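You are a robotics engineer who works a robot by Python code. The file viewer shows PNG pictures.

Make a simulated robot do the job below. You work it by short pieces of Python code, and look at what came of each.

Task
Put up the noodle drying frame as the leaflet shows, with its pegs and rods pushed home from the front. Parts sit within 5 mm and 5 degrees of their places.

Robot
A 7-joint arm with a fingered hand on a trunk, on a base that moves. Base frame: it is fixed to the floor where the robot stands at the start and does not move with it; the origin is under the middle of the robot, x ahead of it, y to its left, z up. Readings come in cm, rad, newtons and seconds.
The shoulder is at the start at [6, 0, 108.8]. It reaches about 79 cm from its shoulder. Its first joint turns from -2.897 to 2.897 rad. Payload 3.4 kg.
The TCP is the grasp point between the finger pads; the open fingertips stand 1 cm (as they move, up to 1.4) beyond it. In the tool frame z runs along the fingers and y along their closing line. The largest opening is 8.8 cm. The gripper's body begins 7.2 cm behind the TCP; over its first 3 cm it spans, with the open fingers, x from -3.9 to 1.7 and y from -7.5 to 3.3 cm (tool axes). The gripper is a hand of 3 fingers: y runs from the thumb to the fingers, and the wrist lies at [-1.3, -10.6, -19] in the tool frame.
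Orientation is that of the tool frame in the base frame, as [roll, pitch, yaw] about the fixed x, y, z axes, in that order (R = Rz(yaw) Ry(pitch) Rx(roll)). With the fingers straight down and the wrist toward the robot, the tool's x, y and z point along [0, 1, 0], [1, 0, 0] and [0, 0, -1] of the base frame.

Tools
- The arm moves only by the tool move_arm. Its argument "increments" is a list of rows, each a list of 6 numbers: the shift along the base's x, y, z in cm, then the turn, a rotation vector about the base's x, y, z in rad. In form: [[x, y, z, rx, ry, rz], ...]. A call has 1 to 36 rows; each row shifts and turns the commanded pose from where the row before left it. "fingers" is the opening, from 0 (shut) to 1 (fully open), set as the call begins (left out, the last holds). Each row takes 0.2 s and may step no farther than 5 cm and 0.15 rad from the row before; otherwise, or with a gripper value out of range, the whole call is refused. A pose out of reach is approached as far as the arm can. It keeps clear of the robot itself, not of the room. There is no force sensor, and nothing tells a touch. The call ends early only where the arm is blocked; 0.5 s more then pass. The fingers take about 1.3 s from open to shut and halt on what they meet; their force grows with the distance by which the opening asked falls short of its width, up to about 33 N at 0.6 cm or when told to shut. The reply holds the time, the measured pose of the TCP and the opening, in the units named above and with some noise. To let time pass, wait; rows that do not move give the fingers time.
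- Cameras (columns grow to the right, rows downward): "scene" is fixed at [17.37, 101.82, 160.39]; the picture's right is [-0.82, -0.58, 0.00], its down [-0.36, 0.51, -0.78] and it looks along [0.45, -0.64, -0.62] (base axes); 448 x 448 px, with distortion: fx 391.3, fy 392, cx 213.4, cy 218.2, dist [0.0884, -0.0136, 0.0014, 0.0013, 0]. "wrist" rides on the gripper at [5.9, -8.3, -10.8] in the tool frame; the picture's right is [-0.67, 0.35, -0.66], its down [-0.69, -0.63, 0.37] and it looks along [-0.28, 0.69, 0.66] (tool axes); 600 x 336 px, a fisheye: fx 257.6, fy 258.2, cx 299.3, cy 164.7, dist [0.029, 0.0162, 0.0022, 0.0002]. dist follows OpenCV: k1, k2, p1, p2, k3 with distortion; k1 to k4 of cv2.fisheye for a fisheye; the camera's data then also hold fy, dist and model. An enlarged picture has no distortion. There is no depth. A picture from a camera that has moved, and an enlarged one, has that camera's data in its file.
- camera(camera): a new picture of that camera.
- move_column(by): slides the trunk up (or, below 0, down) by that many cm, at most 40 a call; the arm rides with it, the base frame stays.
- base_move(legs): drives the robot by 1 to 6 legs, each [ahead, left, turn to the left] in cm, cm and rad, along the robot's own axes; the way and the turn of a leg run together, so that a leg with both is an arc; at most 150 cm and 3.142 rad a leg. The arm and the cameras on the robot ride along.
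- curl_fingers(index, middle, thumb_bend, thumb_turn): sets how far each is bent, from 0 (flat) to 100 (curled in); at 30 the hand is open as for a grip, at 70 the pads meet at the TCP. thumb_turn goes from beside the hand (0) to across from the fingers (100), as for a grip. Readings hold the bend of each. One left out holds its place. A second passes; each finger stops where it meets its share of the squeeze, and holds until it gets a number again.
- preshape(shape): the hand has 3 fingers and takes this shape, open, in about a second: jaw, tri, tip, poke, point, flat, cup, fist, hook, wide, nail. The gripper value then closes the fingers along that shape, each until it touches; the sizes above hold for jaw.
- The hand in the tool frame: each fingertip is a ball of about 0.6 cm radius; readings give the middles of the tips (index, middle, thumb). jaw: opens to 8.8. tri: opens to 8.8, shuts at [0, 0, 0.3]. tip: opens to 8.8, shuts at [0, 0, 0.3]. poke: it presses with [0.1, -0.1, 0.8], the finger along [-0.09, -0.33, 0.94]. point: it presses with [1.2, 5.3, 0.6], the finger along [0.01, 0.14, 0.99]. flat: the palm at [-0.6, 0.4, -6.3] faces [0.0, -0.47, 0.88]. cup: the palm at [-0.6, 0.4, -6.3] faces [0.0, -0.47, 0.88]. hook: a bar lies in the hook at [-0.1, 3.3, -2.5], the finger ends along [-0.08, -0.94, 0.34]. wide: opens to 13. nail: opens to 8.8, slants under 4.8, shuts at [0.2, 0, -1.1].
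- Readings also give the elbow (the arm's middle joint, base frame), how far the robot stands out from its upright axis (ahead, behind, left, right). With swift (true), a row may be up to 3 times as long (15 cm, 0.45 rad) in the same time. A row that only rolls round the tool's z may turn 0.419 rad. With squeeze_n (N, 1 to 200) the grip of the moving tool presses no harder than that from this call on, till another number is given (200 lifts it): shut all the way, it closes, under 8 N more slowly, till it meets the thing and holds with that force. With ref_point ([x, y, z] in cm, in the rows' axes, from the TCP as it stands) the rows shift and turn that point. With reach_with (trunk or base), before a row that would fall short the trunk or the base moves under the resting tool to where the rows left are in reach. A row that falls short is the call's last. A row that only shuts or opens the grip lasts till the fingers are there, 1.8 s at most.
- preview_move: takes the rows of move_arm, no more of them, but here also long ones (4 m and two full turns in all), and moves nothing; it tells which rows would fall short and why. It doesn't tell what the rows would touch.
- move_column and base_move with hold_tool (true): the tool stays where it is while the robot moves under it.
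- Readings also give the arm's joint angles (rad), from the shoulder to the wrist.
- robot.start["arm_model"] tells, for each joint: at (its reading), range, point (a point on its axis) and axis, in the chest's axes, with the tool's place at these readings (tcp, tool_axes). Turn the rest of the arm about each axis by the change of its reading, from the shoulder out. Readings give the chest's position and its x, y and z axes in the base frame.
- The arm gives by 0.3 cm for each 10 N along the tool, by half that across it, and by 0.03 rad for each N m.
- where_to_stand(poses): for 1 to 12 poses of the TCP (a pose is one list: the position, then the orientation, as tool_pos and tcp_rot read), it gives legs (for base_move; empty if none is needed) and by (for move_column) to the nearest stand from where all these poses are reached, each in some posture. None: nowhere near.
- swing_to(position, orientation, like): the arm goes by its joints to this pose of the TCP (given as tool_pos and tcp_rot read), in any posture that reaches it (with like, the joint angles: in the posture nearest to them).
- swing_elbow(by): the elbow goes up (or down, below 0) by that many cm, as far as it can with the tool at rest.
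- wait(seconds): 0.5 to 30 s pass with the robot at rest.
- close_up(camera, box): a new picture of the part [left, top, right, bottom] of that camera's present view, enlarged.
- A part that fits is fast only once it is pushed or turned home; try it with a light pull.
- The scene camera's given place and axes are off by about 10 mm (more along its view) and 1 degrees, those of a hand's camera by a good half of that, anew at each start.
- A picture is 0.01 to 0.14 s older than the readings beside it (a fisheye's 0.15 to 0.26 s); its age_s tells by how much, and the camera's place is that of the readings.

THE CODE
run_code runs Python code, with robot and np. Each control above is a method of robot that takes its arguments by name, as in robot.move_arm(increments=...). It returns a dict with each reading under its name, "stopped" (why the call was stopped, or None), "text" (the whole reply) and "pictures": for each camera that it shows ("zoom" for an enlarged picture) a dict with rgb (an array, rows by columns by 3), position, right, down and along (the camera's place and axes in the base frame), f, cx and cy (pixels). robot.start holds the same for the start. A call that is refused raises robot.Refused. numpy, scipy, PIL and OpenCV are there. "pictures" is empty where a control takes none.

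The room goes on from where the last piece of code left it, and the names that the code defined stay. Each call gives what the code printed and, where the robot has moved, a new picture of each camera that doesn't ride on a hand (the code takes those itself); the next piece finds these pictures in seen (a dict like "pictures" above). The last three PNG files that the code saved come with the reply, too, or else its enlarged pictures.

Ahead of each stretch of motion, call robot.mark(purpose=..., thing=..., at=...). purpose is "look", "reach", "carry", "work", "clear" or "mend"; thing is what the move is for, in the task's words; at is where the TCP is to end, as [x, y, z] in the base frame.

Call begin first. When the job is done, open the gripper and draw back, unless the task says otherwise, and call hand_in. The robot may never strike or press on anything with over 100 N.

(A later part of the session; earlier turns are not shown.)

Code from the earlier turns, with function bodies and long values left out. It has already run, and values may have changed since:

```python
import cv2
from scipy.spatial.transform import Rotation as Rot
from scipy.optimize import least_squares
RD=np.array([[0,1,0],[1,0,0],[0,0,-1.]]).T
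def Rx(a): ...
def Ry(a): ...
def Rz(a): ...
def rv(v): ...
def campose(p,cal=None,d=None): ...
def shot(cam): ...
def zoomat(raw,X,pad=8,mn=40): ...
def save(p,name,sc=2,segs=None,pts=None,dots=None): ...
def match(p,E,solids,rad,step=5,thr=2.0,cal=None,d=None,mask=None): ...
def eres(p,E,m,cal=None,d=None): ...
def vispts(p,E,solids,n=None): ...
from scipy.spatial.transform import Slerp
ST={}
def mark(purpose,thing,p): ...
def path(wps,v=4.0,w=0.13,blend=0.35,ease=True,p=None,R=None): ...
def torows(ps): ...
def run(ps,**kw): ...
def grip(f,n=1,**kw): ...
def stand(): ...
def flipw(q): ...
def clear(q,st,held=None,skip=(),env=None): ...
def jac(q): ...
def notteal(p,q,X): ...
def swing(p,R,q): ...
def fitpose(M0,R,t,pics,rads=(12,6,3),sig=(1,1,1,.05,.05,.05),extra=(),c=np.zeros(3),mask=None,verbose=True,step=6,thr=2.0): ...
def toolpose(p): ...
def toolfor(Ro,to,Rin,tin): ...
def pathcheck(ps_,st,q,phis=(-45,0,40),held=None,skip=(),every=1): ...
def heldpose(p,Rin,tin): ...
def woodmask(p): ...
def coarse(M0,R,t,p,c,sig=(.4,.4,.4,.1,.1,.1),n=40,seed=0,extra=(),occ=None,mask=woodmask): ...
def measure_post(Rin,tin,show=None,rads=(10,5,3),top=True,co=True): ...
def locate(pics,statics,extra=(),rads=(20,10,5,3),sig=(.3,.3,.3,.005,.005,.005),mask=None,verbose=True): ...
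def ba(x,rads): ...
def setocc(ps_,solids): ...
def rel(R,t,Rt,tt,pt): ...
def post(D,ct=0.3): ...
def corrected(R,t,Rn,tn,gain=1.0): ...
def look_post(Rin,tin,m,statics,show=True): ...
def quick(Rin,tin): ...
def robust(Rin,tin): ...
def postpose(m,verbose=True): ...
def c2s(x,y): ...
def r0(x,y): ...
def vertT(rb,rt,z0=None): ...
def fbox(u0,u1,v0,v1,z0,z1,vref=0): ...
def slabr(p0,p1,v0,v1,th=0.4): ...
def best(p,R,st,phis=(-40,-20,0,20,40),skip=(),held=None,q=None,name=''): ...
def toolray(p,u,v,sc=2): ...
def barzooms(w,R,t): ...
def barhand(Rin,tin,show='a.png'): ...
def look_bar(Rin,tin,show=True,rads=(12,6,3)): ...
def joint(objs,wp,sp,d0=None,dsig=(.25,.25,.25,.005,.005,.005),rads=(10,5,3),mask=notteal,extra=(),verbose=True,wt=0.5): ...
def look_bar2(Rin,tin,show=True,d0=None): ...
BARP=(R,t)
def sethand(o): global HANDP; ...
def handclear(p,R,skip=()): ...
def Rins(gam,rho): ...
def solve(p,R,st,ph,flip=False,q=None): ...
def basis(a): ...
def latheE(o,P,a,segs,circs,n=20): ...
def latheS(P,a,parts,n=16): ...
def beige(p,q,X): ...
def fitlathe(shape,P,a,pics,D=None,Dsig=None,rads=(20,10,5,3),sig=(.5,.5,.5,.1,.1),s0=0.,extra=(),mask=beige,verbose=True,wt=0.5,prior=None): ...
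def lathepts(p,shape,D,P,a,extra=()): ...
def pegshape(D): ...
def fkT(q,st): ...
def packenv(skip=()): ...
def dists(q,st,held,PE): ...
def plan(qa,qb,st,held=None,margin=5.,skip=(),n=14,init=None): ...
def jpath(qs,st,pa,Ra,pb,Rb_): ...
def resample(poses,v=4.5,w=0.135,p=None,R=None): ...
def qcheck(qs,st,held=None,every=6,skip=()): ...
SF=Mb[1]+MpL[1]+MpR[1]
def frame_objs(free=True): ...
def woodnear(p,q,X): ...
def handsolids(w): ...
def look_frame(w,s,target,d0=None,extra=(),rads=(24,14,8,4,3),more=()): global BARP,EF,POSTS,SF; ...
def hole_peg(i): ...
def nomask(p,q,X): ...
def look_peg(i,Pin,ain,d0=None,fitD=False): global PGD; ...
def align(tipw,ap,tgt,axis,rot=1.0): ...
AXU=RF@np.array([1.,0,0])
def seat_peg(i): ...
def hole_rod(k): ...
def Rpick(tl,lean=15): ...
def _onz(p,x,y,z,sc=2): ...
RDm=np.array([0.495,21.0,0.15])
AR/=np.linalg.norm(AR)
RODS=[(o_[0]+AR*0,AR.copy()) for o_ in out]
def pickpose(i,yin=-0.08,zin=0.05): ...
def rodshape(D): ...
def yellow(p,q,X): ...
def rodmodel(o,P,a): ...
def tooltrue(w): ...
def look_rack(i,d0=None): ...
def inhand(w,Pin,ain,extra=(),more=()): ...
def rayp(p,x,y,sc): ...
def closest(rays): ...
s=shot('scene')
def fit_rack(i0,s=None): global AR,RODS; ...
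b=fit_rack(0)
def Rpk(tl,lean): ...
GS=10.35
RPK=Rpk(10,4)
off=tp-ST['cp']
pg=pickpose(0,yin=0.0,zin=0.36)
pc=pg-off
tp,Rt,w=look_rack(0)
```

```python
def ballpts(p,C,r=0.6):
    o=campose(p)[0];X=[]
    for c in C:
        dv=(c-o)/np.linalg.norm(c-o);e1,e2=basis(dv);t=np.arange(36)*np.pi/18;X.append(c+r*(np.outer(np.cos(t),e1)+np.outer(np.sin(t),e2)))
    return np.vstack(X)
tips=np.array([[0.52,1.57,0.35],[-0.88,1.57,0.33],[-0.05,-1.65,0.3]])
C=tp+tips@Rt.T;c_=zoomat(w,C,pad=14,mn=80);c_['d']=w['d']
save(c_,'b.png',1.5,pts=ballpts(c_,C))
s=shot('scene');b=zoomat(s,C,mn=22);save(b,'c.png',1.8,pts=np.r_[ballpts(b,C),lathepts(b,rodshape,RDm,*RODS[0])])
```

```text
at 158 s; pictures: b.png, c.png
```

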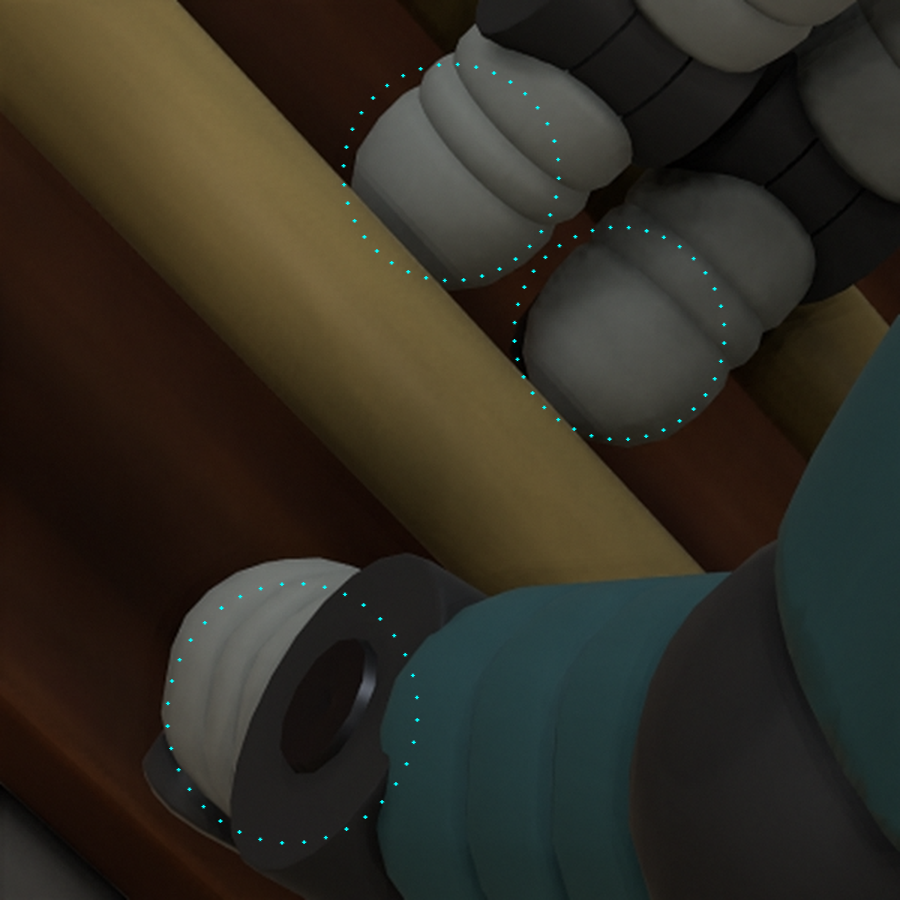

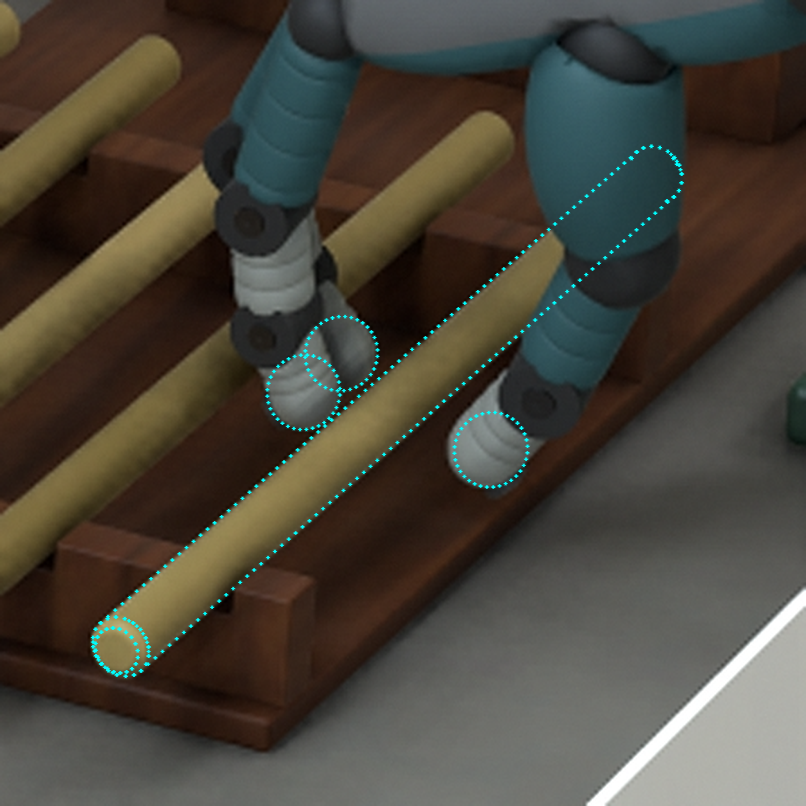

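```python
pc=ST['cp']+RPK@[0,0.15,-0.1]
run([(pc,RPK)])
grip(0.07,squeeze_n=5)
print(ST['r']['fingertips'],ST['r']['bend'])
w=shot('wrist');ain=RPK.T@AR;Pin=np.array([-0.04,0.0,0.33])-ain*GS
P,a,Pin,ain,pics=inhand(w,Pin,ain)
tp,Rt=toolpose(w);C=tp+np.array(ST['r']['fingertips'])@Rt.T;c_=zoomat(w,C,pad=18,mn=80)
save(w,'a.png',1.6,pts=lathepts(w,rodshape,RDm,P,a));save(c_,'b.png',1.4,pts=np.r_[lathepts(c_,rodshape,RDm,P,a),ballpts(c_,C)])
s=shot('scene');b=zoomat(s,C,mn=22);save(b,'c.png',1.8,pts=lathepts(b,rodshape,RDm,*RODS[0]))
```

```text
t=158.3 stop=None tcp=[ 91.2  -61.24  80.91] w=1.95 q=[ 1.62  1.37  1.03  1.99 -2.55  0.36  1.12] elbow=[ 52. -66. 114.] base=[ 43.992 -39.649  -0.001] chestz=110.9 err=[0.18 0.14 0.11] rot=[-0.08 -0.32  0.11]
t=159.5 stop=None tcp=[ 91.22 -61.24  80.91] w=0.78 q=[ 1.62  1.37  1.03  1.98 -2.55  0.36  1.12] elbow=[ 52. -66. 115.] base=[ 43.992 -39.649  -0.001] chestz=110.9 err=[0.2  0.14 0.11] rot=[ 0.09 -0.15  0.15]
[[0.41, 0.79, 0.18], [-0.94, 0.8, 0.25], [-0.05, -1.14, 0.21]] [69.0, 68.0, 65.0, 100.0]
lathe n [298, 199, 277] med 0.28 shift [-0.3   0.15  0.06] tilt 0.6 sd [0.01 0.01 0.01]
  in hand: grip point [ 0.09 -0.29  0.21] axis [-0.997 -0.001  0.079]
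at 160 s; pictures: scene, a.png, b.png, c.png
```

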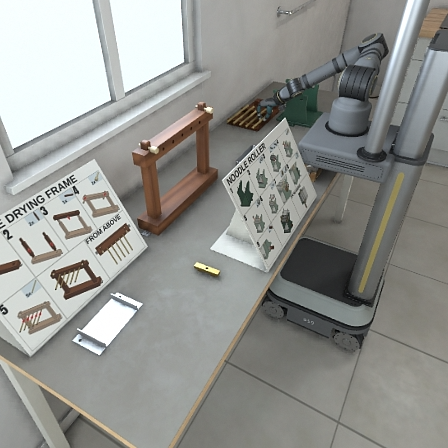

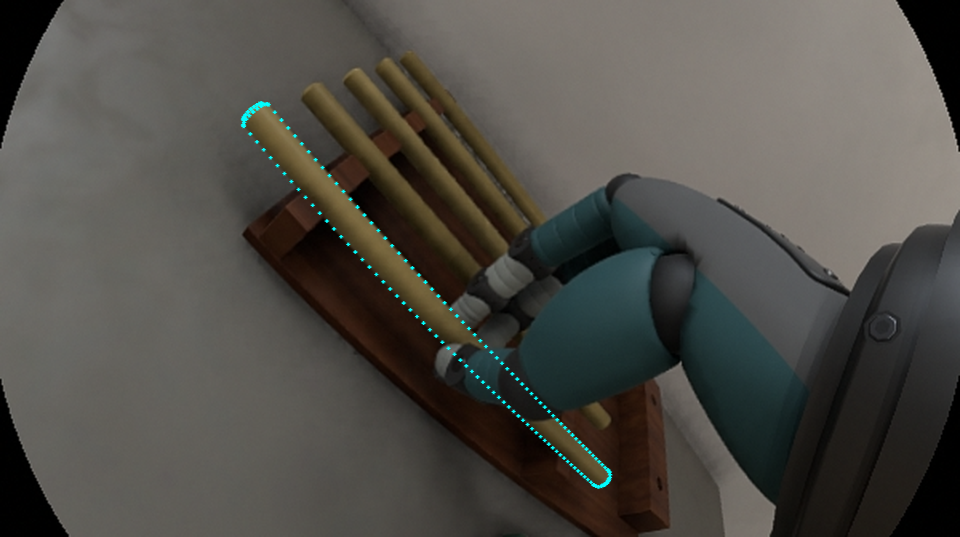

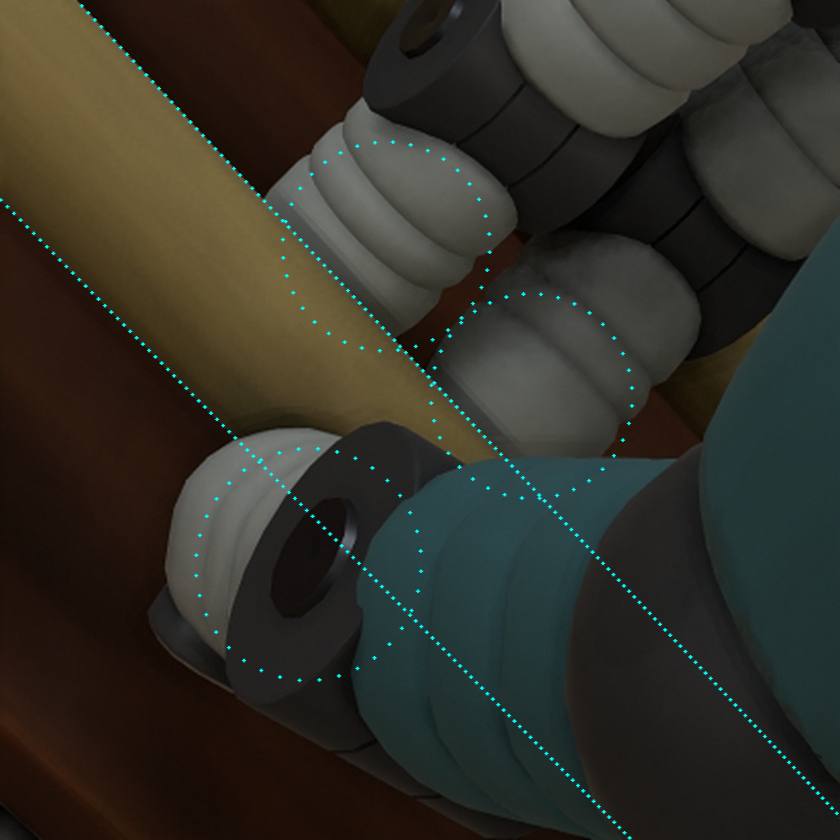

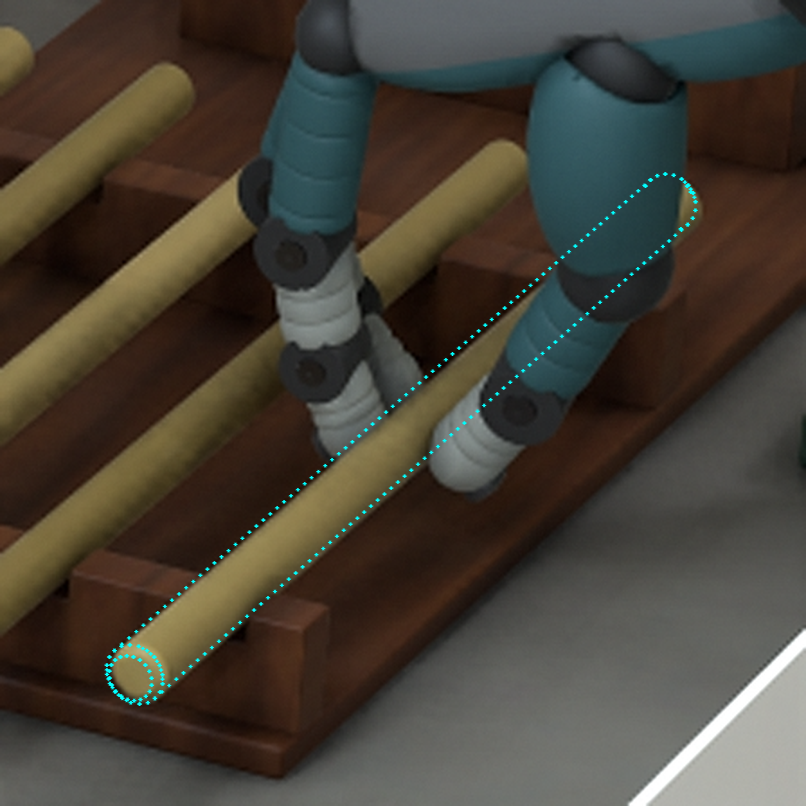

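```python
mark('carry','rod',hole_rod(0)-AXU*12)
pc=ST['cp'].copy()
run([(pc+[0,0,z],RPK) for z in(0.5,1.4,2.5,3.2,3.2,3.2)])
print(ST['r']['fingertips'],ST['r']['bend'])
w=shot('wrist');s=shot('scene');tp,Rt=toolpose(w)
P,a,Pin,ain,pics=inhand(w,Pin,ain)
C=tp+np.array(ST['r']['fingertips'])@Rt.T;c_=zoomat(w,C,pad=18,mn=80)
save(w,'a.png',1.6,pts=lathepts(w,rodshape,RDm,P,a));save(c_,'b.png',1.4,pts=np.r_[lathepts(c_,rodshape,RDm,P,a),ballpts(c_,C)])
b=zoomat(s,[P,P+a*21],mn=30);save(b,'c.png',1.8,pts=lathepts(b,rodshape,RDm,P,a))
```

```text
t=160.9 stop=None tcp=[ 91.24 -61.1   84.11] w=0.74 q=[ 1.63  1.24  1.07  2.03 -2.44  0.34  1.12] elbow=[ 51. -65. 118.] base=[ 43.992 -39.649  -0.001] chestz=110.9 err=[0.23 0.29 0.11] rot=[ 0.09 -0.15  0.15]
[[0.48, 0.83, 0.45], [-0.97, 0.89, 0.29], [-0.05, -1.14, 0.21]] [68.0, 68.0, 65.0, 100.0]
lathe n [309, 206, 303] med 0.27 shift [-0.   -0.   -0.05] tilt 1.7 sd [0.01 0.01 0.01]
  in hand: grip point [ 0.1  -0.3   0.26] axis [-0.996  0.028  0.083]
at 161 s; pictures: scene, a.png, b.png, c.png
```

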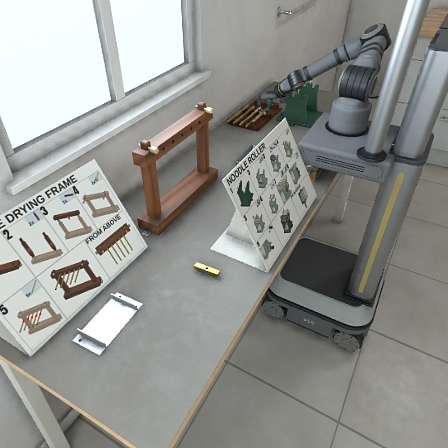

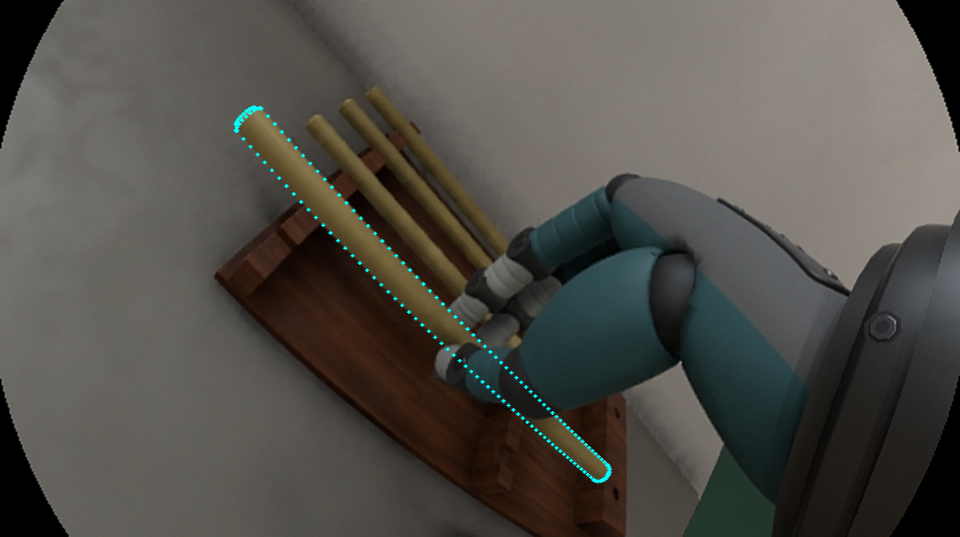

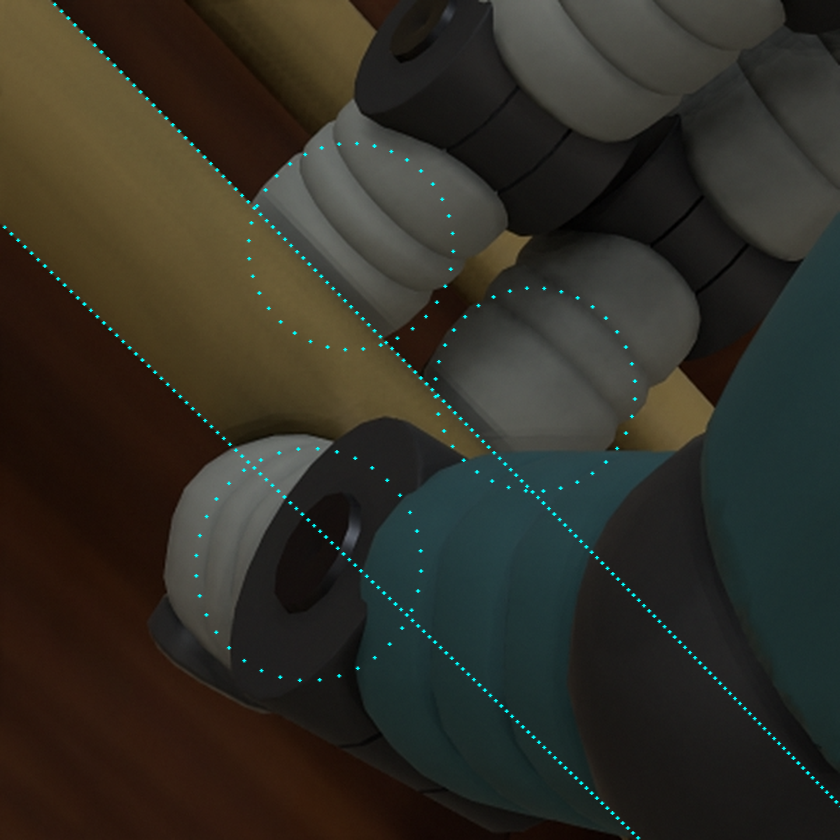

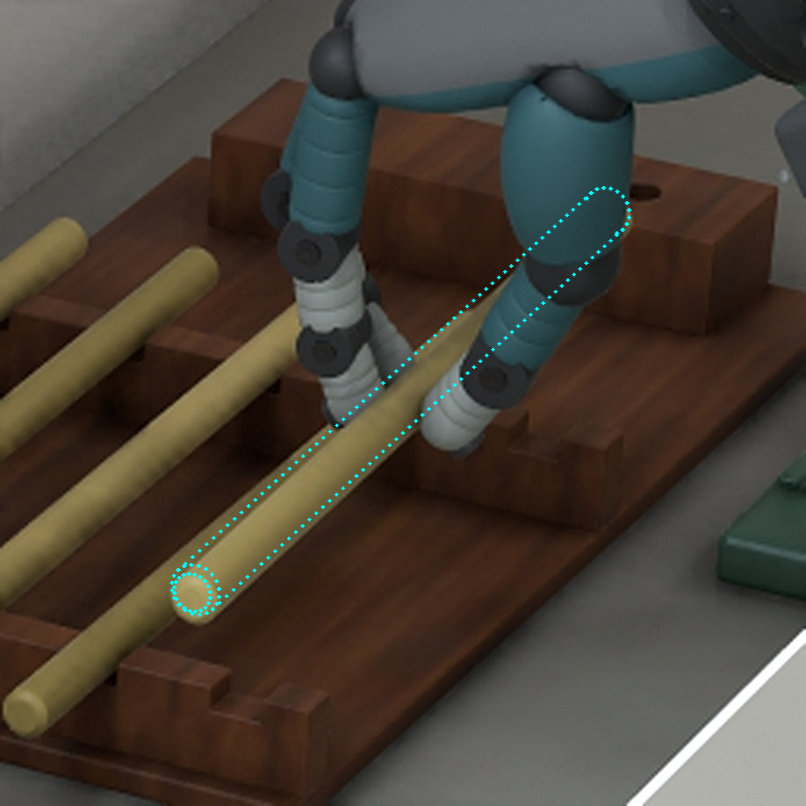

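```python
open('lib13.py','w').write('''
def rotto(a,b):
    c=np.cross(a,b);n=np.linalg.norm(c);return np.eye(3) if n<1e-9 else rv(c/n*np.arctan2(n,a@b))
def heldrod(Pin,ain): return np.array([np.r_[Pin+ain*t,0.5] for t in np.linspace(0.3,20.7,15)])
def preins(k,Pin,ain,gap=1.6,pitch=4.5,dz=0.0):
    Rh=BARP[0];ad=Rh@[np.cos(np.radians(pitch)),0,-np.sin(np.radians(pitch))];R=Rz(90)@RPK;R=rotto(R@ain,ad)@R
    return hole_rod(k)+Rh@[-gap,0,dz]-R@(Pin+ain*21),R
def sl(Ra,Rb_,t): return Slerp([0,1],Rot.from_matrix([Ra,Rb_]))(t).as_matrix()
def minclear(pp,held=None,phis=(-65,-40,-15),skip=()):
    out=[]
    for p,R in pp:
        cs=[]
        for phi in phis:
            q=solve(p,R,stand(),phi);cs.append(clear(q,stand(),held,skip)[0])
        out.append((p.round(0),min(cs)))
    for o in out: print(*o)
''');exec(open('lib13.py').read())
sethand(1.0)
pre,Rp=preins(0,Pin,ain,dz=0.1);print(pre)
R0_=ST['cR']
wps=[(np.array([88.5,-55,96.]),sl(R0_,Rp,0.2)),(np.array([79,-33,108.]),sl(R0_,Rp,0.65)),(np.array([75.5,-10,110.]),Rp),(pre+[-1.2,-4,2.8],Rp),(pre,Rp)]
pp=path(wps,v=4.5,w=0.14);pp+=[pp[-1]]*2;print(len(pp))
print(robot.preview_move(increments=torows(pp))['text'])
minclear(pp,heldrod(Pin,ain))
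```

```text
[ 77.265  18.018 105.23 ]
24
every row is in reach
fingertips at the last pose, as now bent (base frame): [[74.9, 26.4, 105.0], [76.3, 26.5, 105.1], [75.5, 24.5, 104.8]]
no solution
no solution
no solution
[ 91. -60.  86.] (3.1, 'g1k', 'held')
[ 90. -58.  90.] (0.6, 'g1h', 'held')
[ 89. -56.  94.] (2.9, 'g1h', 'held')
[ 88. -53.  97.] (7.0, 'g1h', 'held')
[ 86. -50.  99.] (11.4, 'g1h', 'held')
[ 85. -46. 101.] (16.0, 'g1h', 'held')
[ 83. -42. 103.] (19.1, 'rleaf', 'held')
[ 81. -39. 105.] (15.5, 'rleaf', 'held')
[ 80. -35. 107.] (12.2, 'rleaf', 'held')
[ 79. -31. 108.] (9.2, 'rleaf', 'held')
[ 78. -27. 109.] (6.6, 'rleaf', 'held')
[ 77. -22. 109.] (4.8, 'rleaf', 'held')
[ 77. -18. 109.] (4.7, 'rleaf', 'held')
[ 76. -14. 110.] (4.9, 'rleaf', 'held')
[ 76.  -9. 110.] (1.7, 'pegR', 'held')
[ 76.  -5. 110.] (1.5, 'pegR', 'held')
[ 76.  -0. 109.] (3.3, 'topbar', 'held')
[ 76.   4. 109.] (3.1, 'topbar', 'held')
[ 76.   9. 108.] (2.9, 'topbar', 'held')
[ 76.  13. 108.] (2.7, 'topbar', 'held')
[ 77.  17. 106.] (1.6, 'rleaf', 'held')
[ 77.  18. 105.] (0.9, 'rleaf', 'held')
[ 77.  18. 105.] (0.9, 'rleaf', 'held')
[ 77.  18. 105.] (0.9, 'rleaf', 'held')
at 161 s; pictures: scene
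```

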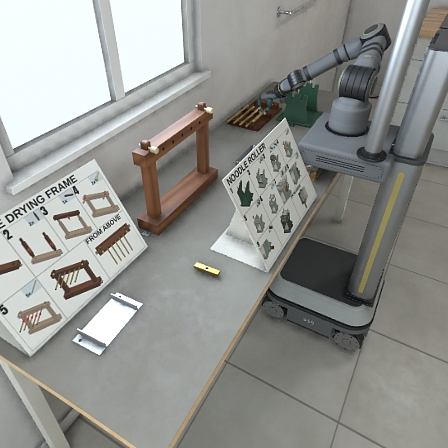

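```python
wps=[(np.array([90.5,-53,90.]),sl(R0_,Rp,0.12)),(np.array([79,-33,108.]),sl(R0_,Rp,0.65)),(np.array([74.5,-12,111.5]),Rp),(pre+[-1.5,-5,3.6],Rp),(pre,Rp)]
pp=path(wps,v=4.5,w=0.14);pp+=[pp[-1]]*2;print(len(pp))
print(robot.preview_move(increments=torows(pp))['text'])
minclear(pp,heldrod(Pin,ain))
```

```text
24
every row is in reach
fingertips at the last pose, as now bent (base frame): [[74.9, 26.4, 104.9], [76.3, 26.5, 105.1], [75.5, 24.5, 104.8]]
no solution
no solution
no solution
[ 91. -59.  85.] (3.2, 'tray', 'tip')
[ 91. -56.  88.] (3.3, 'g1h', 'held')
[ 90. -52.  91.] (6.1, 'g1h', 'held')
[ 88. -49.  93.] (9.5, 'g1h', 'held')
[ 87. -46.  96.] (13.4, 'g1h', 'held')
[ 85. -43.  99.] (16.2, 'hopper', 'held')
[ 83. -40. 102.] (17.4, 'rleaf', 'held')
[ 81. -37. 104.] (14.0, 'rleaf', 'held')
[ 80. -34. 106.] (11.1, 'rleaf', 'held')
[ 79. -30. 108.] (8.6, 'rleaf', 'held')
[ 77. -26. 109.] (6.5, 'rleaf', 'held')
[ 77. -22. 110.] (5.4, 'rleaf', 'held')
[ 76. -17. 111.] (5.9, 'rleaf', 'held')
[ 75. -13. 111.] (5.7, 'topbar', 'held')
[ 75.  -9. 111.] (2.8, 'pegR', 'held')
[ 75.  -4. 111.] (2.9, 'pegR', 'held')
[ 75.   0. 110.] (4.4, 'topbar', 'held')
[ 75.   5. 110.] (4.0, 'topbar', 'held')
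[ 76.   9. 109.] (3.6, 'topbar', 'held')
[ 76.  13. 108.] (3.0, 'topbar', 'held')
[ 77.  17. 106.] (1.6, 'rleaf', 'held')
[ 77.  18. 105.] (0.9, 'rleaf', 'held')
[ 77.  18. 105.] (0.9, 'rleaf', 'held')
[ 77.  18. 105.] (0.9, 'rleaf', 'held')
at 161 s; pictures: scene
```

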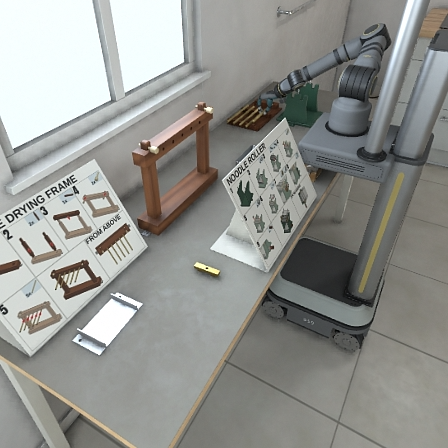

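```python
open('lib14.py','w').write('''
def look_rod(k,Pin,ain,d0=None,rads=(14,8,4,3)):
    w=shot('wrist');s=shot('scene')
    d,wp,sp=look_frame(w,s,hole_rod(k),d0,extra=SR);h=hole_rod(k)
    tp,Rt=tooltrue(w);P,a=tp+Rt@Pin,Rt@ain
    wa=zoomat(w,[h,P+a*21,P+a*17],pad=14,mn=60);wb=zoomat(w,[P+a*(GS-1),P+a*(GS-6)],mn=110);wc=zoomat(w,[P,P+a*3],mn=90)
    for p in(wa,wb,wc): p['d']=d
    sa=zoomat(s,[h,P+a*21,P+a*17],mn=30);sb=zoomat(s,[P,P+a*6],mn=40)
    P,a=fitlathe(rodshape,P,a,[wa,wb,wc,sa,sb],RDm,extra=SF+SR,sig=(.15,.15,.15,.03,.03),s0=GS,mask=yellow,rads=rads)
    Rh=BARP[0];tipw=P+a*21;al=Rh.T@a
    Pin,ain=Rt.T@(P-tp),Rt.T@a
    print('  tip rel hole',(Rh.T@(tipw-h)).round(2),'rear',P.round(2),'axis yaw %.1f pitch %.1f'%(np.degrees(al[1]),np.degrees(al[2])),'| in hand',(Pin+ain*GS).round(2),ain.round(3),'true-cmd',(tp-ST['cp']).round(2))
    So=SF+SR+latheS(P,a,rodshape(RDm)[2])
    for p,n,sc in((wa,'a.png',1.2),(sa,'b.png',1.6),(sb,'c.png',1.6)): save(p,n,sc,pts=np.r_[vispts(p,EF,So),lathepts(p,rodshape,RDm,P,a,SF+SR)])
    return P,a,Pin,ain,d,h
''');exec(open('lib14.py').read());SR=[]
pre,Rp=preins(0,Pin,ain,gap=1.5,dz=0.35)
wps[-1]=(pre,Rp);pp=path(wps,v=4.5,w=0.14);pp+=[pp[-1]]*2
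mark('carry','rod',pre)
run(pp);print(ST['r']['fingertips'])
P,a,Pin,ain,d,h=look_rod(0,Pin,ain,rads=(24,14,8,4,3))
```

```text
t=166.8 stop=None tcp=[ 77.7   17.98 105.59] w=0.56 q=[ 1.7  -1.    2.18  1.01 -1.66 -0.97  2.03] elbow=[ 55. -17. 124.] base=[ 43.992 -39.649  -0.001] chestz=111.2 err=[ 0.34 -0.04  0.11] rot=[0.09 0.   0.12]
[[0.5, 0.59, 0.44], [-0.95, 0.78, 0.22], [-0.08, -1.04, 0.4]]
joint n [111, 218, 603, 255, 273, 337, 113] med 0.27 d [-0.44  0.27 -0.15] [-0.04 -0.28 -0.1 ]
  bar [-0.02  0.04 20.01] [ 0.09 -0.15  0.1 ]
lathe n [344, 309, 148, 77, 166] med 0.43 shift [ 0.17 -0.25  0.23] tilt 2.1 sd [0.03 0.01 0.01]
  tip rel hole [-1.59  0.13  0.18] rear [ 66.89  18.05 106.34] axis yaw -0.1 pitch -6.1 | in hand [-0.1 -0.5 -0. ] [-0.993  0.027  0.119] true-cmd [-0.24  0.38 -0.13]
at 167 s; pictures: scene, a.png, b.png, c.png
```

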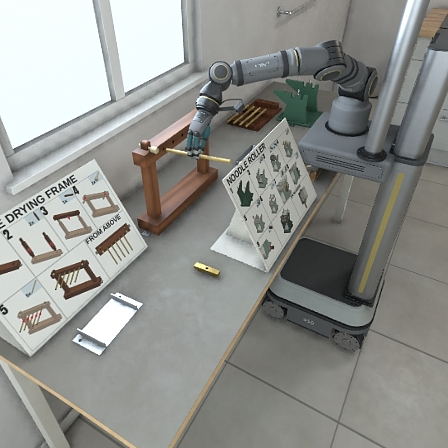

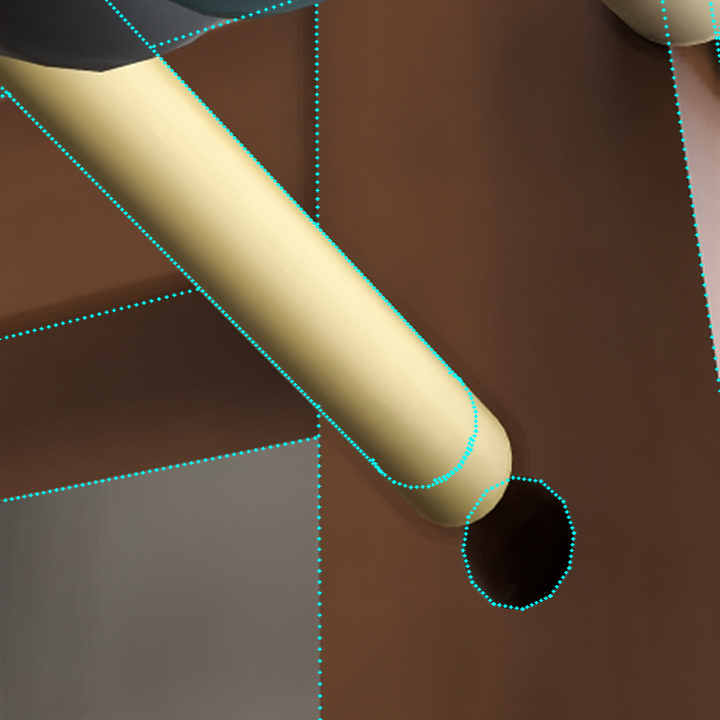

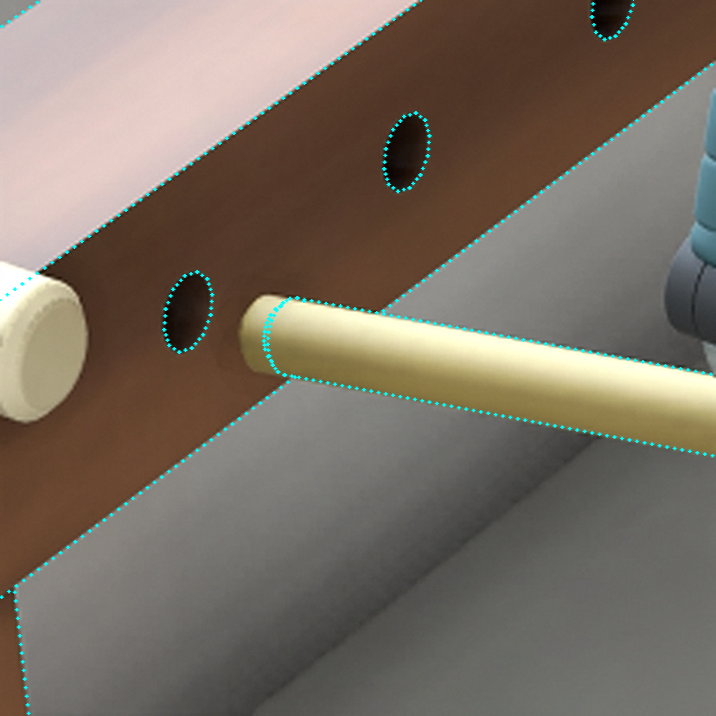

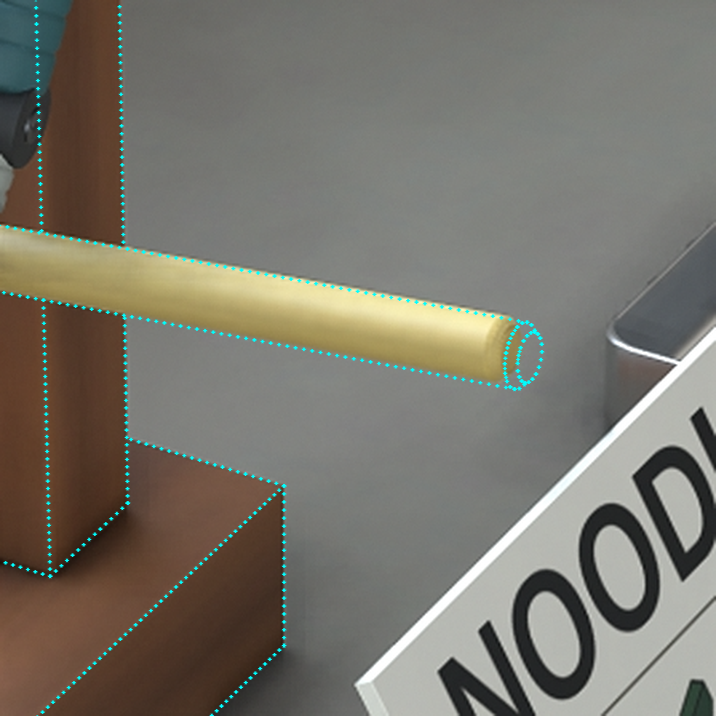

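```python
P,a,Pin,ain,d,h=look_rod(0,Pin+ain*0.45+np.array([0,0.15,0.15]),ain,d0=d,rads=(24,14,8,4,3))
w=shot('wrist');w['d']=d;tp,Rt=tooltrue(w);s=shot('scene')
C=tp+np.array(ST['r']['fingertips'])@Rt.T;c_=zoomat(w,C,pad=18,mn=80);c_['d']=d
save(c_,'b.png',1.4,pts=np.r_[lathepts(c_,rodshape,RDm,P,a),ballpts(c_,C)])
b=zoomat(s,C,mn=24);save(b,'c.png',1.8,pts=lathepts(b,rodshape,RDm,P,a));print(ST['r']['bend'])
```

```text
joint n [95, 215, 599, 257, 274, 338, 116] med 0.29 d [-0.44  0.26 -0.16] [-0.03 -0.31 -0.09]
  bar [-0.01  0.04 20.  ] [ 0.12 -0.2   0.13]
lathe n [401, 304, 218, 41, 188] med 0.55 shift [-0.13 -0.22  0.18] tilt 0.9 sd [0.01 0.01 0.  ]
  tip rel hole [-1.26 -0.05  0.3 ] rear [ 67.2   18.12 106.23] axis yaw -0.8 pitch -5.5 | in hand [-0.43 -0.53 -0.02] [-0.994  0.016  0.107] true-cmd [-0.25  0.37 -0.15]
[69.0, 68.0, 66.0, 100.0]
at 167 s; pictures: a.png, b.png, c.png
```

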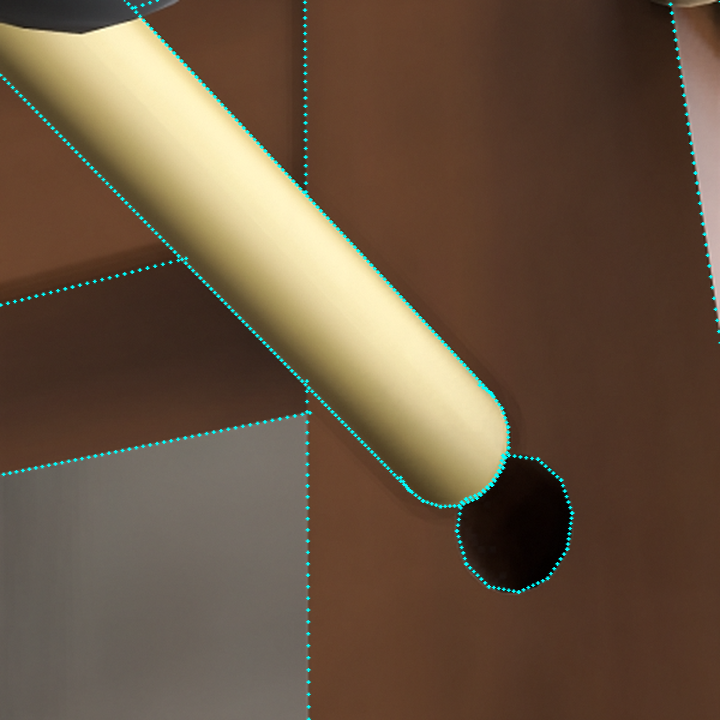

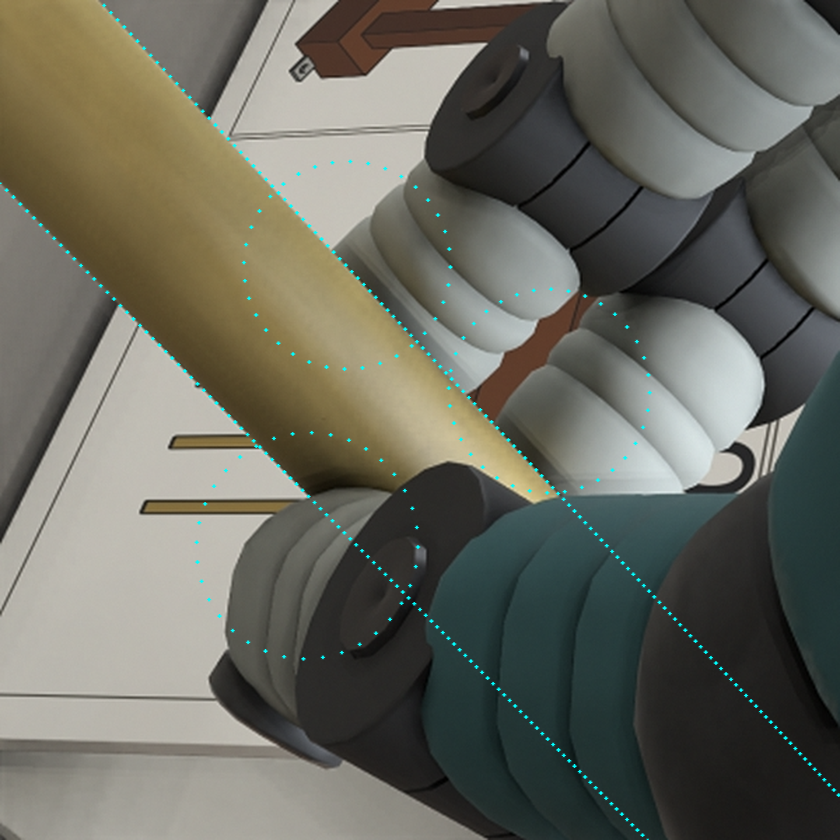

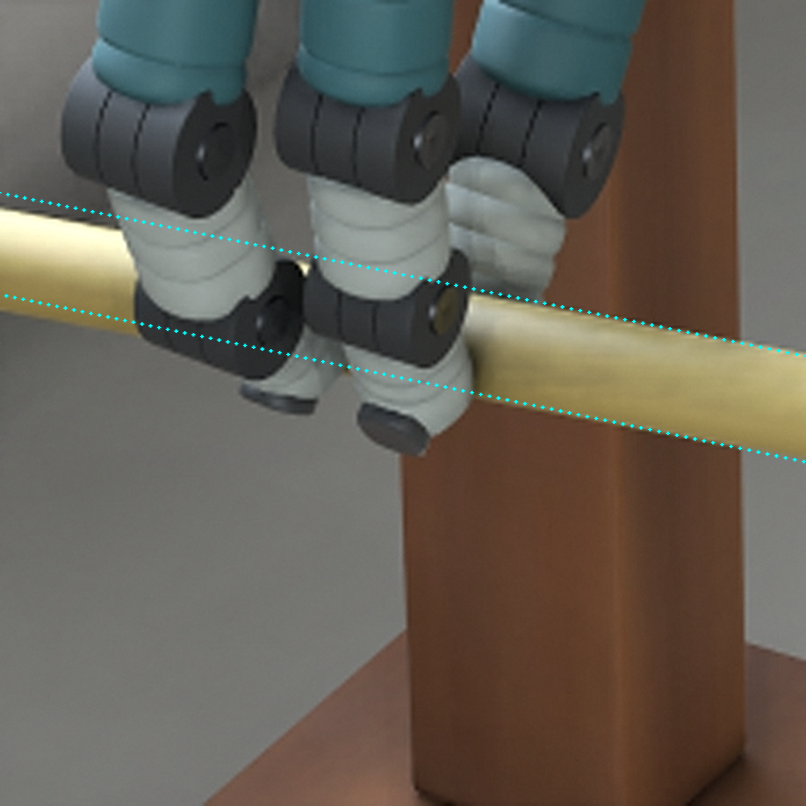

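```python
open('lib15.py','w').write('''
def yellow2(p,q,X):
    if '_y2' not in p:
        im=cv2.GaussianBlur(p['rgb'],(3,3),0).astype(float);m=(im[...,1]>im[...,2]*1.15+3)&(im[...,1]>im[...,0]*0.76)&(im[...,0]>im[...,1]*0.97)&(im[...,1]>25)
        p['_ym']=m;p['_y2']=cv2.dilate(cv2.erode(m.astype(np.uint8),np.ones((5,5),np.uint8)),np.ones((p.get('dil',35),)*2,np.uint8))
    return p['_y2'][np.clip(q[:,1].astype(int),0,p['rgb'].shape[0]-1),np.clip(q[:,0].astype(int),0,p['rgb'].shape[1]-1)]>0
def handsolids(tp,Rt):
    ic=np.array([[x,y,z] for x in(-1,0,1) for y in(-1,0,1) for z in(-1,0,1) if(x,y,z)!=(0,0,0)],float);ic/=np.linalg.norm(ic,axis=1)[:,None]
    def cap(*cs): return np.vstack([np.array(c[:3])+c[3]*ic for c in cs])@Rt.T+tp
    return [cap((.5,1,.3,.8),(-.9,1,.3,.8),(.8,2.2,-1.5,.9),(-1.2,2.2,-1.5,.9)),cap((.8,2.2,-1.5,.9),(-1.2,2.2,-1.5,.9),(1,3.2,-4,1),(-1.4,3.2,-4,1),(0,2,-7.5,2)),cap((0,-1.2,.3,.85),(0,-2.2,-1.3,1.)),cap((0,-2.2,-1.3,1.),(0,-3,-4.5,1.25)),cap((0,-3,-4.5,1.3),(0,-2.6,-6,1.75),(-.3,-2.5,-8,1.7))]
def fitrod(P,a,pics,extra=(),rads=(24,14,8,4,3),sig=(.3,.3,.3,.04,.04),verbose=True,prior=None):
    e1,e2=basis(a);n=len(pics);x=np.zeros(5+n);sg=np.r_[sig,[0.02]*n];c=P+a*GS;os_=[campose(p)[0] for p in pics]
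    def st_(x): an=a+x[3]*e1+x[4]*e2;an=an/np.linalg.norm(an);return c+x[:3]-an*GS,an
    def Es(x):
        Pn,an=st_(x);out=[]
        for i,o in enumerate(os_):
            sh=rodshape([RDm[0]+x[5+i],RDm[1]+2*x[5+i],RDm[2]]);out.append(latheE(o,Pn-an*x[5+i],an,sh[0],sh[1]))
        return out
    for rad in rads:
        Pn,an=st_(x);k=max(1,rad/4);ms=[]
        for i,(p,E) in enumerate(zip(pics,Es(x))):
            S=latheS(Pn,an,rodshape([RDm[0]+x[5+i],RDm[1],RDm[2]])[2])+list(extra)
            ms.append(match(p,E,S,rad*min(2,max(0.6,p['f']/1200)),step=4,mask=yellow2,thr=2.0))
        def f(x):
            r=np.concatenate([eres(p,E,m)/max(1,p['f']/1600) for p,E,m in zip(pics,Es(x),ms)])
            return np.r_[np.sign(r)*np.sqrt(np.log1p(r*r/k/k))*0.5,x/sg,[] if prior is None else prior(*st_(x))]
        s=least_squares(f,x,x_scale=sg,max_nfev=30);x=s.x
    if verbose: print('rod n',[len(m[0]) for m in ms],'med %.2f'%(np.median(abs(s.fun))/.5),'shift',x[:3].round(2),'dr',x[5:].round(3))
    return st_(x)
def look_rod(k,Pin,ain,d0=None,rads=(24,14,8,4,3)):
    w=shot('wrist');s=shot('scene')
    d,wp,sp=look_frame(w,s,hole_rod(k),d0,extra=SR);h=hole_rod(k)
    tp,Rt=tooltrue(w);P,a=tp+Rt@Pin,Rt@ain;HS=handsolids(tp,Rt)
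    wa=zoomat(w,[h,P+a*21,P+a*17],pad=14,mn=60);wb=zoomat(w,[P+a*(GS-1),P+a*(GS-6)],mn=110);wc=zoomat(w,[P,P+a*3],mn=90)
    for p in(wa,wb,wc): p['d']=d
    sa=zoomat(s,[h,P+a*21,P+a*14],mn=30);sb=zoomat(s,[P,P+a*8],mn=40)
    P,a=fitrod(P,a,[wa,wb,wc,sa,sb],extra=SF+SR+HS,rads=rads)
    Rh=BARP[0];tipw=P+a*21;al=Rh.T@a
    Pin,ain=Rt.T@(P-tp),Rt.T@a
    print('  tip rel hole',(Rh.T@(tipw-h)).round(2),'rear',P.round(2),'axis yaw %.1f pitch %.1f'%(np.degrees(al[1]),np.degrees(al[2])),'| in hand',(Pin+ain*GS).round(2),ain.round(3),'true-cmd',(tp-ST['cp']).round(2))
    So=SF+SR+HS+latheS(P,a,rodshape(RDm)[2])
    for p,n,sc in((wa,'a.png',1.1),(sa,'b.png',1.6),(sb,'c.png',1.3)): save(p,n,sc,pts=np.r_[vispts(p,EF,So),lathepts(p,rodshape,RDm,P,a,SF+SR+HS)])
    return P,a,Pin,ain,d,h
''');exec(open('lib15.py').read())
P,a,Pin,ain,d,h=look_rod(0,Pin+np.array([-0.05,0.25,0.25]),ain,d0=d)
```

```text
joint n [94, 217, 600, 255, 274, 338, 114] med 0.29 d [-0.44  0.26 -0.16] [-0.02 -0.31 -0.09]
  bar [-0.01  0.04 20.  ] [ 0.13 -0.19  0.14]
rod n [377, 279, 219, 122, 189] med 0.19 shift [-0.06 -0.31  0.22] dr [ 0.005 -0.006 -0.01  -0.003  0.   ]
  tip rel hole [-1.26 -0.04  0.28] rear [ 67.22  18.06 106.28] axis yaw -0.6 pitch -5.7 | in hand [-0.44 -0.54 -0.04] [-0.994  0.019  0.111] true-cmd [-0.25  0.37 -0.15]
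at 167 s; pictures: a.png, b.png, c.png
```

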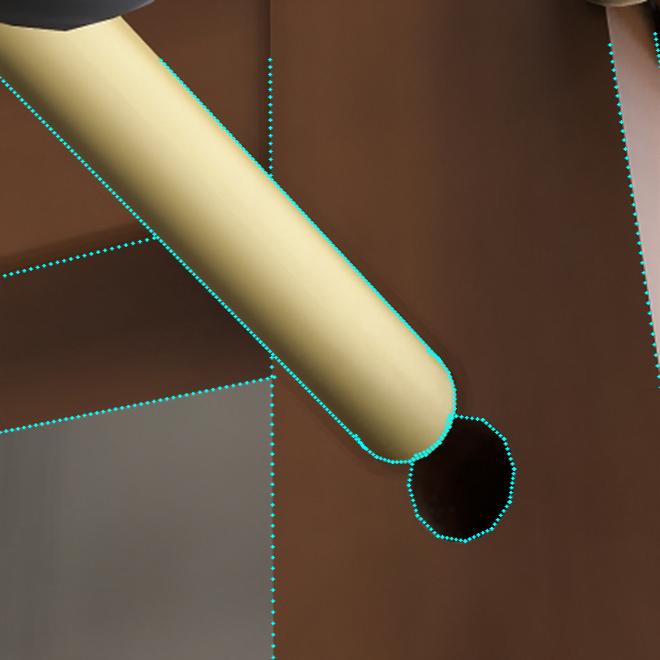

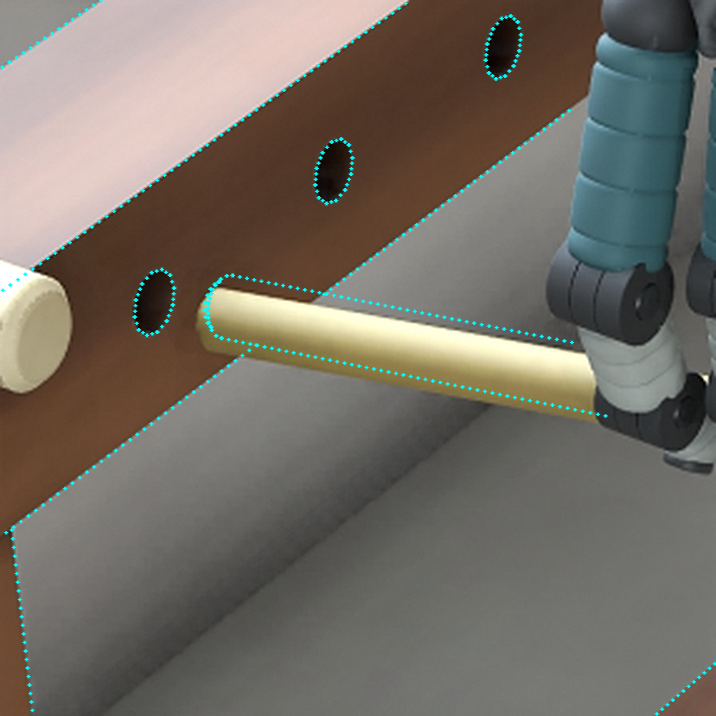

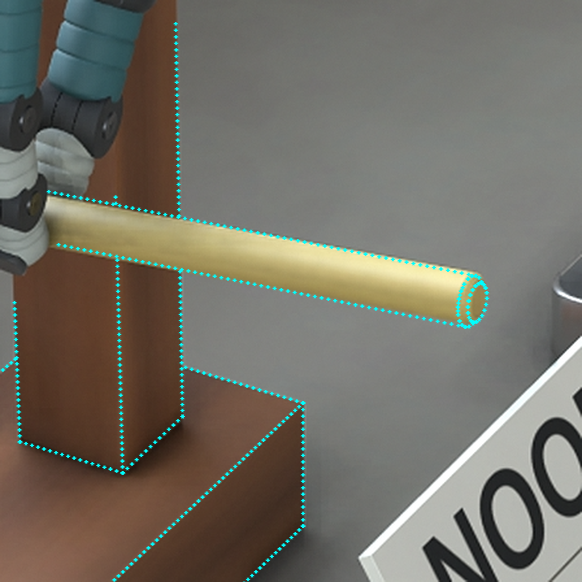

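```python
open('lib16.py','w').write('''
def fitrod(P,a,pics,extra=(),rads=(24,14,8,4,3),sig=(.3,.3,.3,.04,.04),verbose=True,prior=None,Lsig=1e-3,wts=None):
    global LFIT
    e1,e2=basis(a);n=len(pics);x=np.zeros(6+n);sg=np.r_[sig,[0.02]*n,Lsig];c=P+a*GS;os_=[campose(p)[0] for p in pics]
    wts=wts or [1. if p['cam']=='wrist' else 2. for p in pics]
    def st_(x): an=a+x[3]*e1+x[4]*e2;an=an/np.linalg.norm(an);return c+x[:3]-an*(GS+x[-1]/2),an
    def Es(x):
        Pn,an=st_(x);out=[]
        for i,o in enumerate(os_):
            sh=rodshape([RDm[0]+x[5+i],RDm[1]+2*x[5+i]+x[-1],RDm[2]]);out.append(latheE(o,Pn-an*x[5+i],an,sh[0],sh[1]))
        return out
    for rad in rads:
        Pn,an=st_(x);k=max(1,rad/4);ms=[]
        for i,(p,E) in enumerate(zip(pics,Es(x))):
            S=latheS(Pn,an,rodshape([RDm[0]+x[5+i],RDm[1]+x[-1],RDm[2]])[2])+list(extra)
            ms.append(match(p,E,S,rad*min(2,max(0.6,p['f']/1200)),step=4,mask=yellow2,thr=2.0))
        def f(x):
            rs=[eres(p,E,m)/max(1,p['f']/1600) for p,E,m in zip(pics,Es(x),ms)]
            return np.r_[np.concatenate([np.sign(r)*np.sqrt(np.log1p(r*r/k/k))*0.5*w_ for r,w_ in zip(rs,wts)]),x/sg,[] if prior is None else prior(*st_(x))]
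        s=least_squares(f,x,x_scale=sg,max_nfev=30);x=s.x
    LFIT=RDm[1]+x[-1]
    if verbose: print('rod n',[len(m[0]) for m in ms],'res',[round(float(np.median(abs(eres(p,E,m)))),1) if len(m[0]) else None for p,E,m in zip(pics,Es(x),ms)],'shift',x[:3].round(2),'dr',x[5:-1].round(3),'L %.2f'%LFIT)
    return st_(x)
''');exec(open('lib16.py').read())
w=shot('wrist');s=shot('scene');d,wp,sp=look_frame(w,s,h,d);tp,Rt=tooltrue(w);HS=handsolids(tp,Rt)
wa=zoomat(w,[h,P+a*21,P+a*17],pad=14,mn=60);wb=zoomat(w,[P+a*(GS-1),P+a*(GS-6)],mn=110);wc=zoomat(w,[P,P+a*3],mn=90)
for p in(wa,wb,wc): p['d']=d
sa=zoomat(s,[h,P+a*21,P+a*14],mn=30);sb=zoomat(s,[P,P+a*8],mn=40)
P2,a2=fitrod(P+np.array([0,0.12,-0.15]),a,[wa,wb,wc,sa,sb],extra=SF+HS,Lsig=0.5);print(P2,a2,BARP[0].T@(P2+a2*LFIT-h),Rt.T@(P2+a2*GS-tp))
D_=[RDm[0],LFIT,RDm[2]]
for p,n,sc in((wc,'a.png',1.1),(sa,'b.png',1.6),(sb,'c.png',1.3)): save(p,n,sc,pts=lathepts(p,rodshape,D_,P2,a2,SF+HS))
```

```text
joint n [93, 217, 600, 257, 274, 338, 117] med 0.29 d [-0.44  0.25 -0.16] [-0.01 -0.3  -0.09]
  bar [-0.01  0.04 20.  ] [ 0.13 -0.19  0.14]
rod n [382, 275, 208, 145, 191] res [0.3, 0.2, 0.2, 0.1, 0.1] shift [ 0.17 -0.06  0.07] dr [ 0.013 -0.005 -0.011 -0.001  0.001] L 21.33
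[ 67.229  18.01  106.319] [ 0.994 -0.013 -0.106] [-0.936  0.141  0.081] [-0.43  -0.485  0.028]
at 167 s; pictures: a.png, b.png, c.png
```

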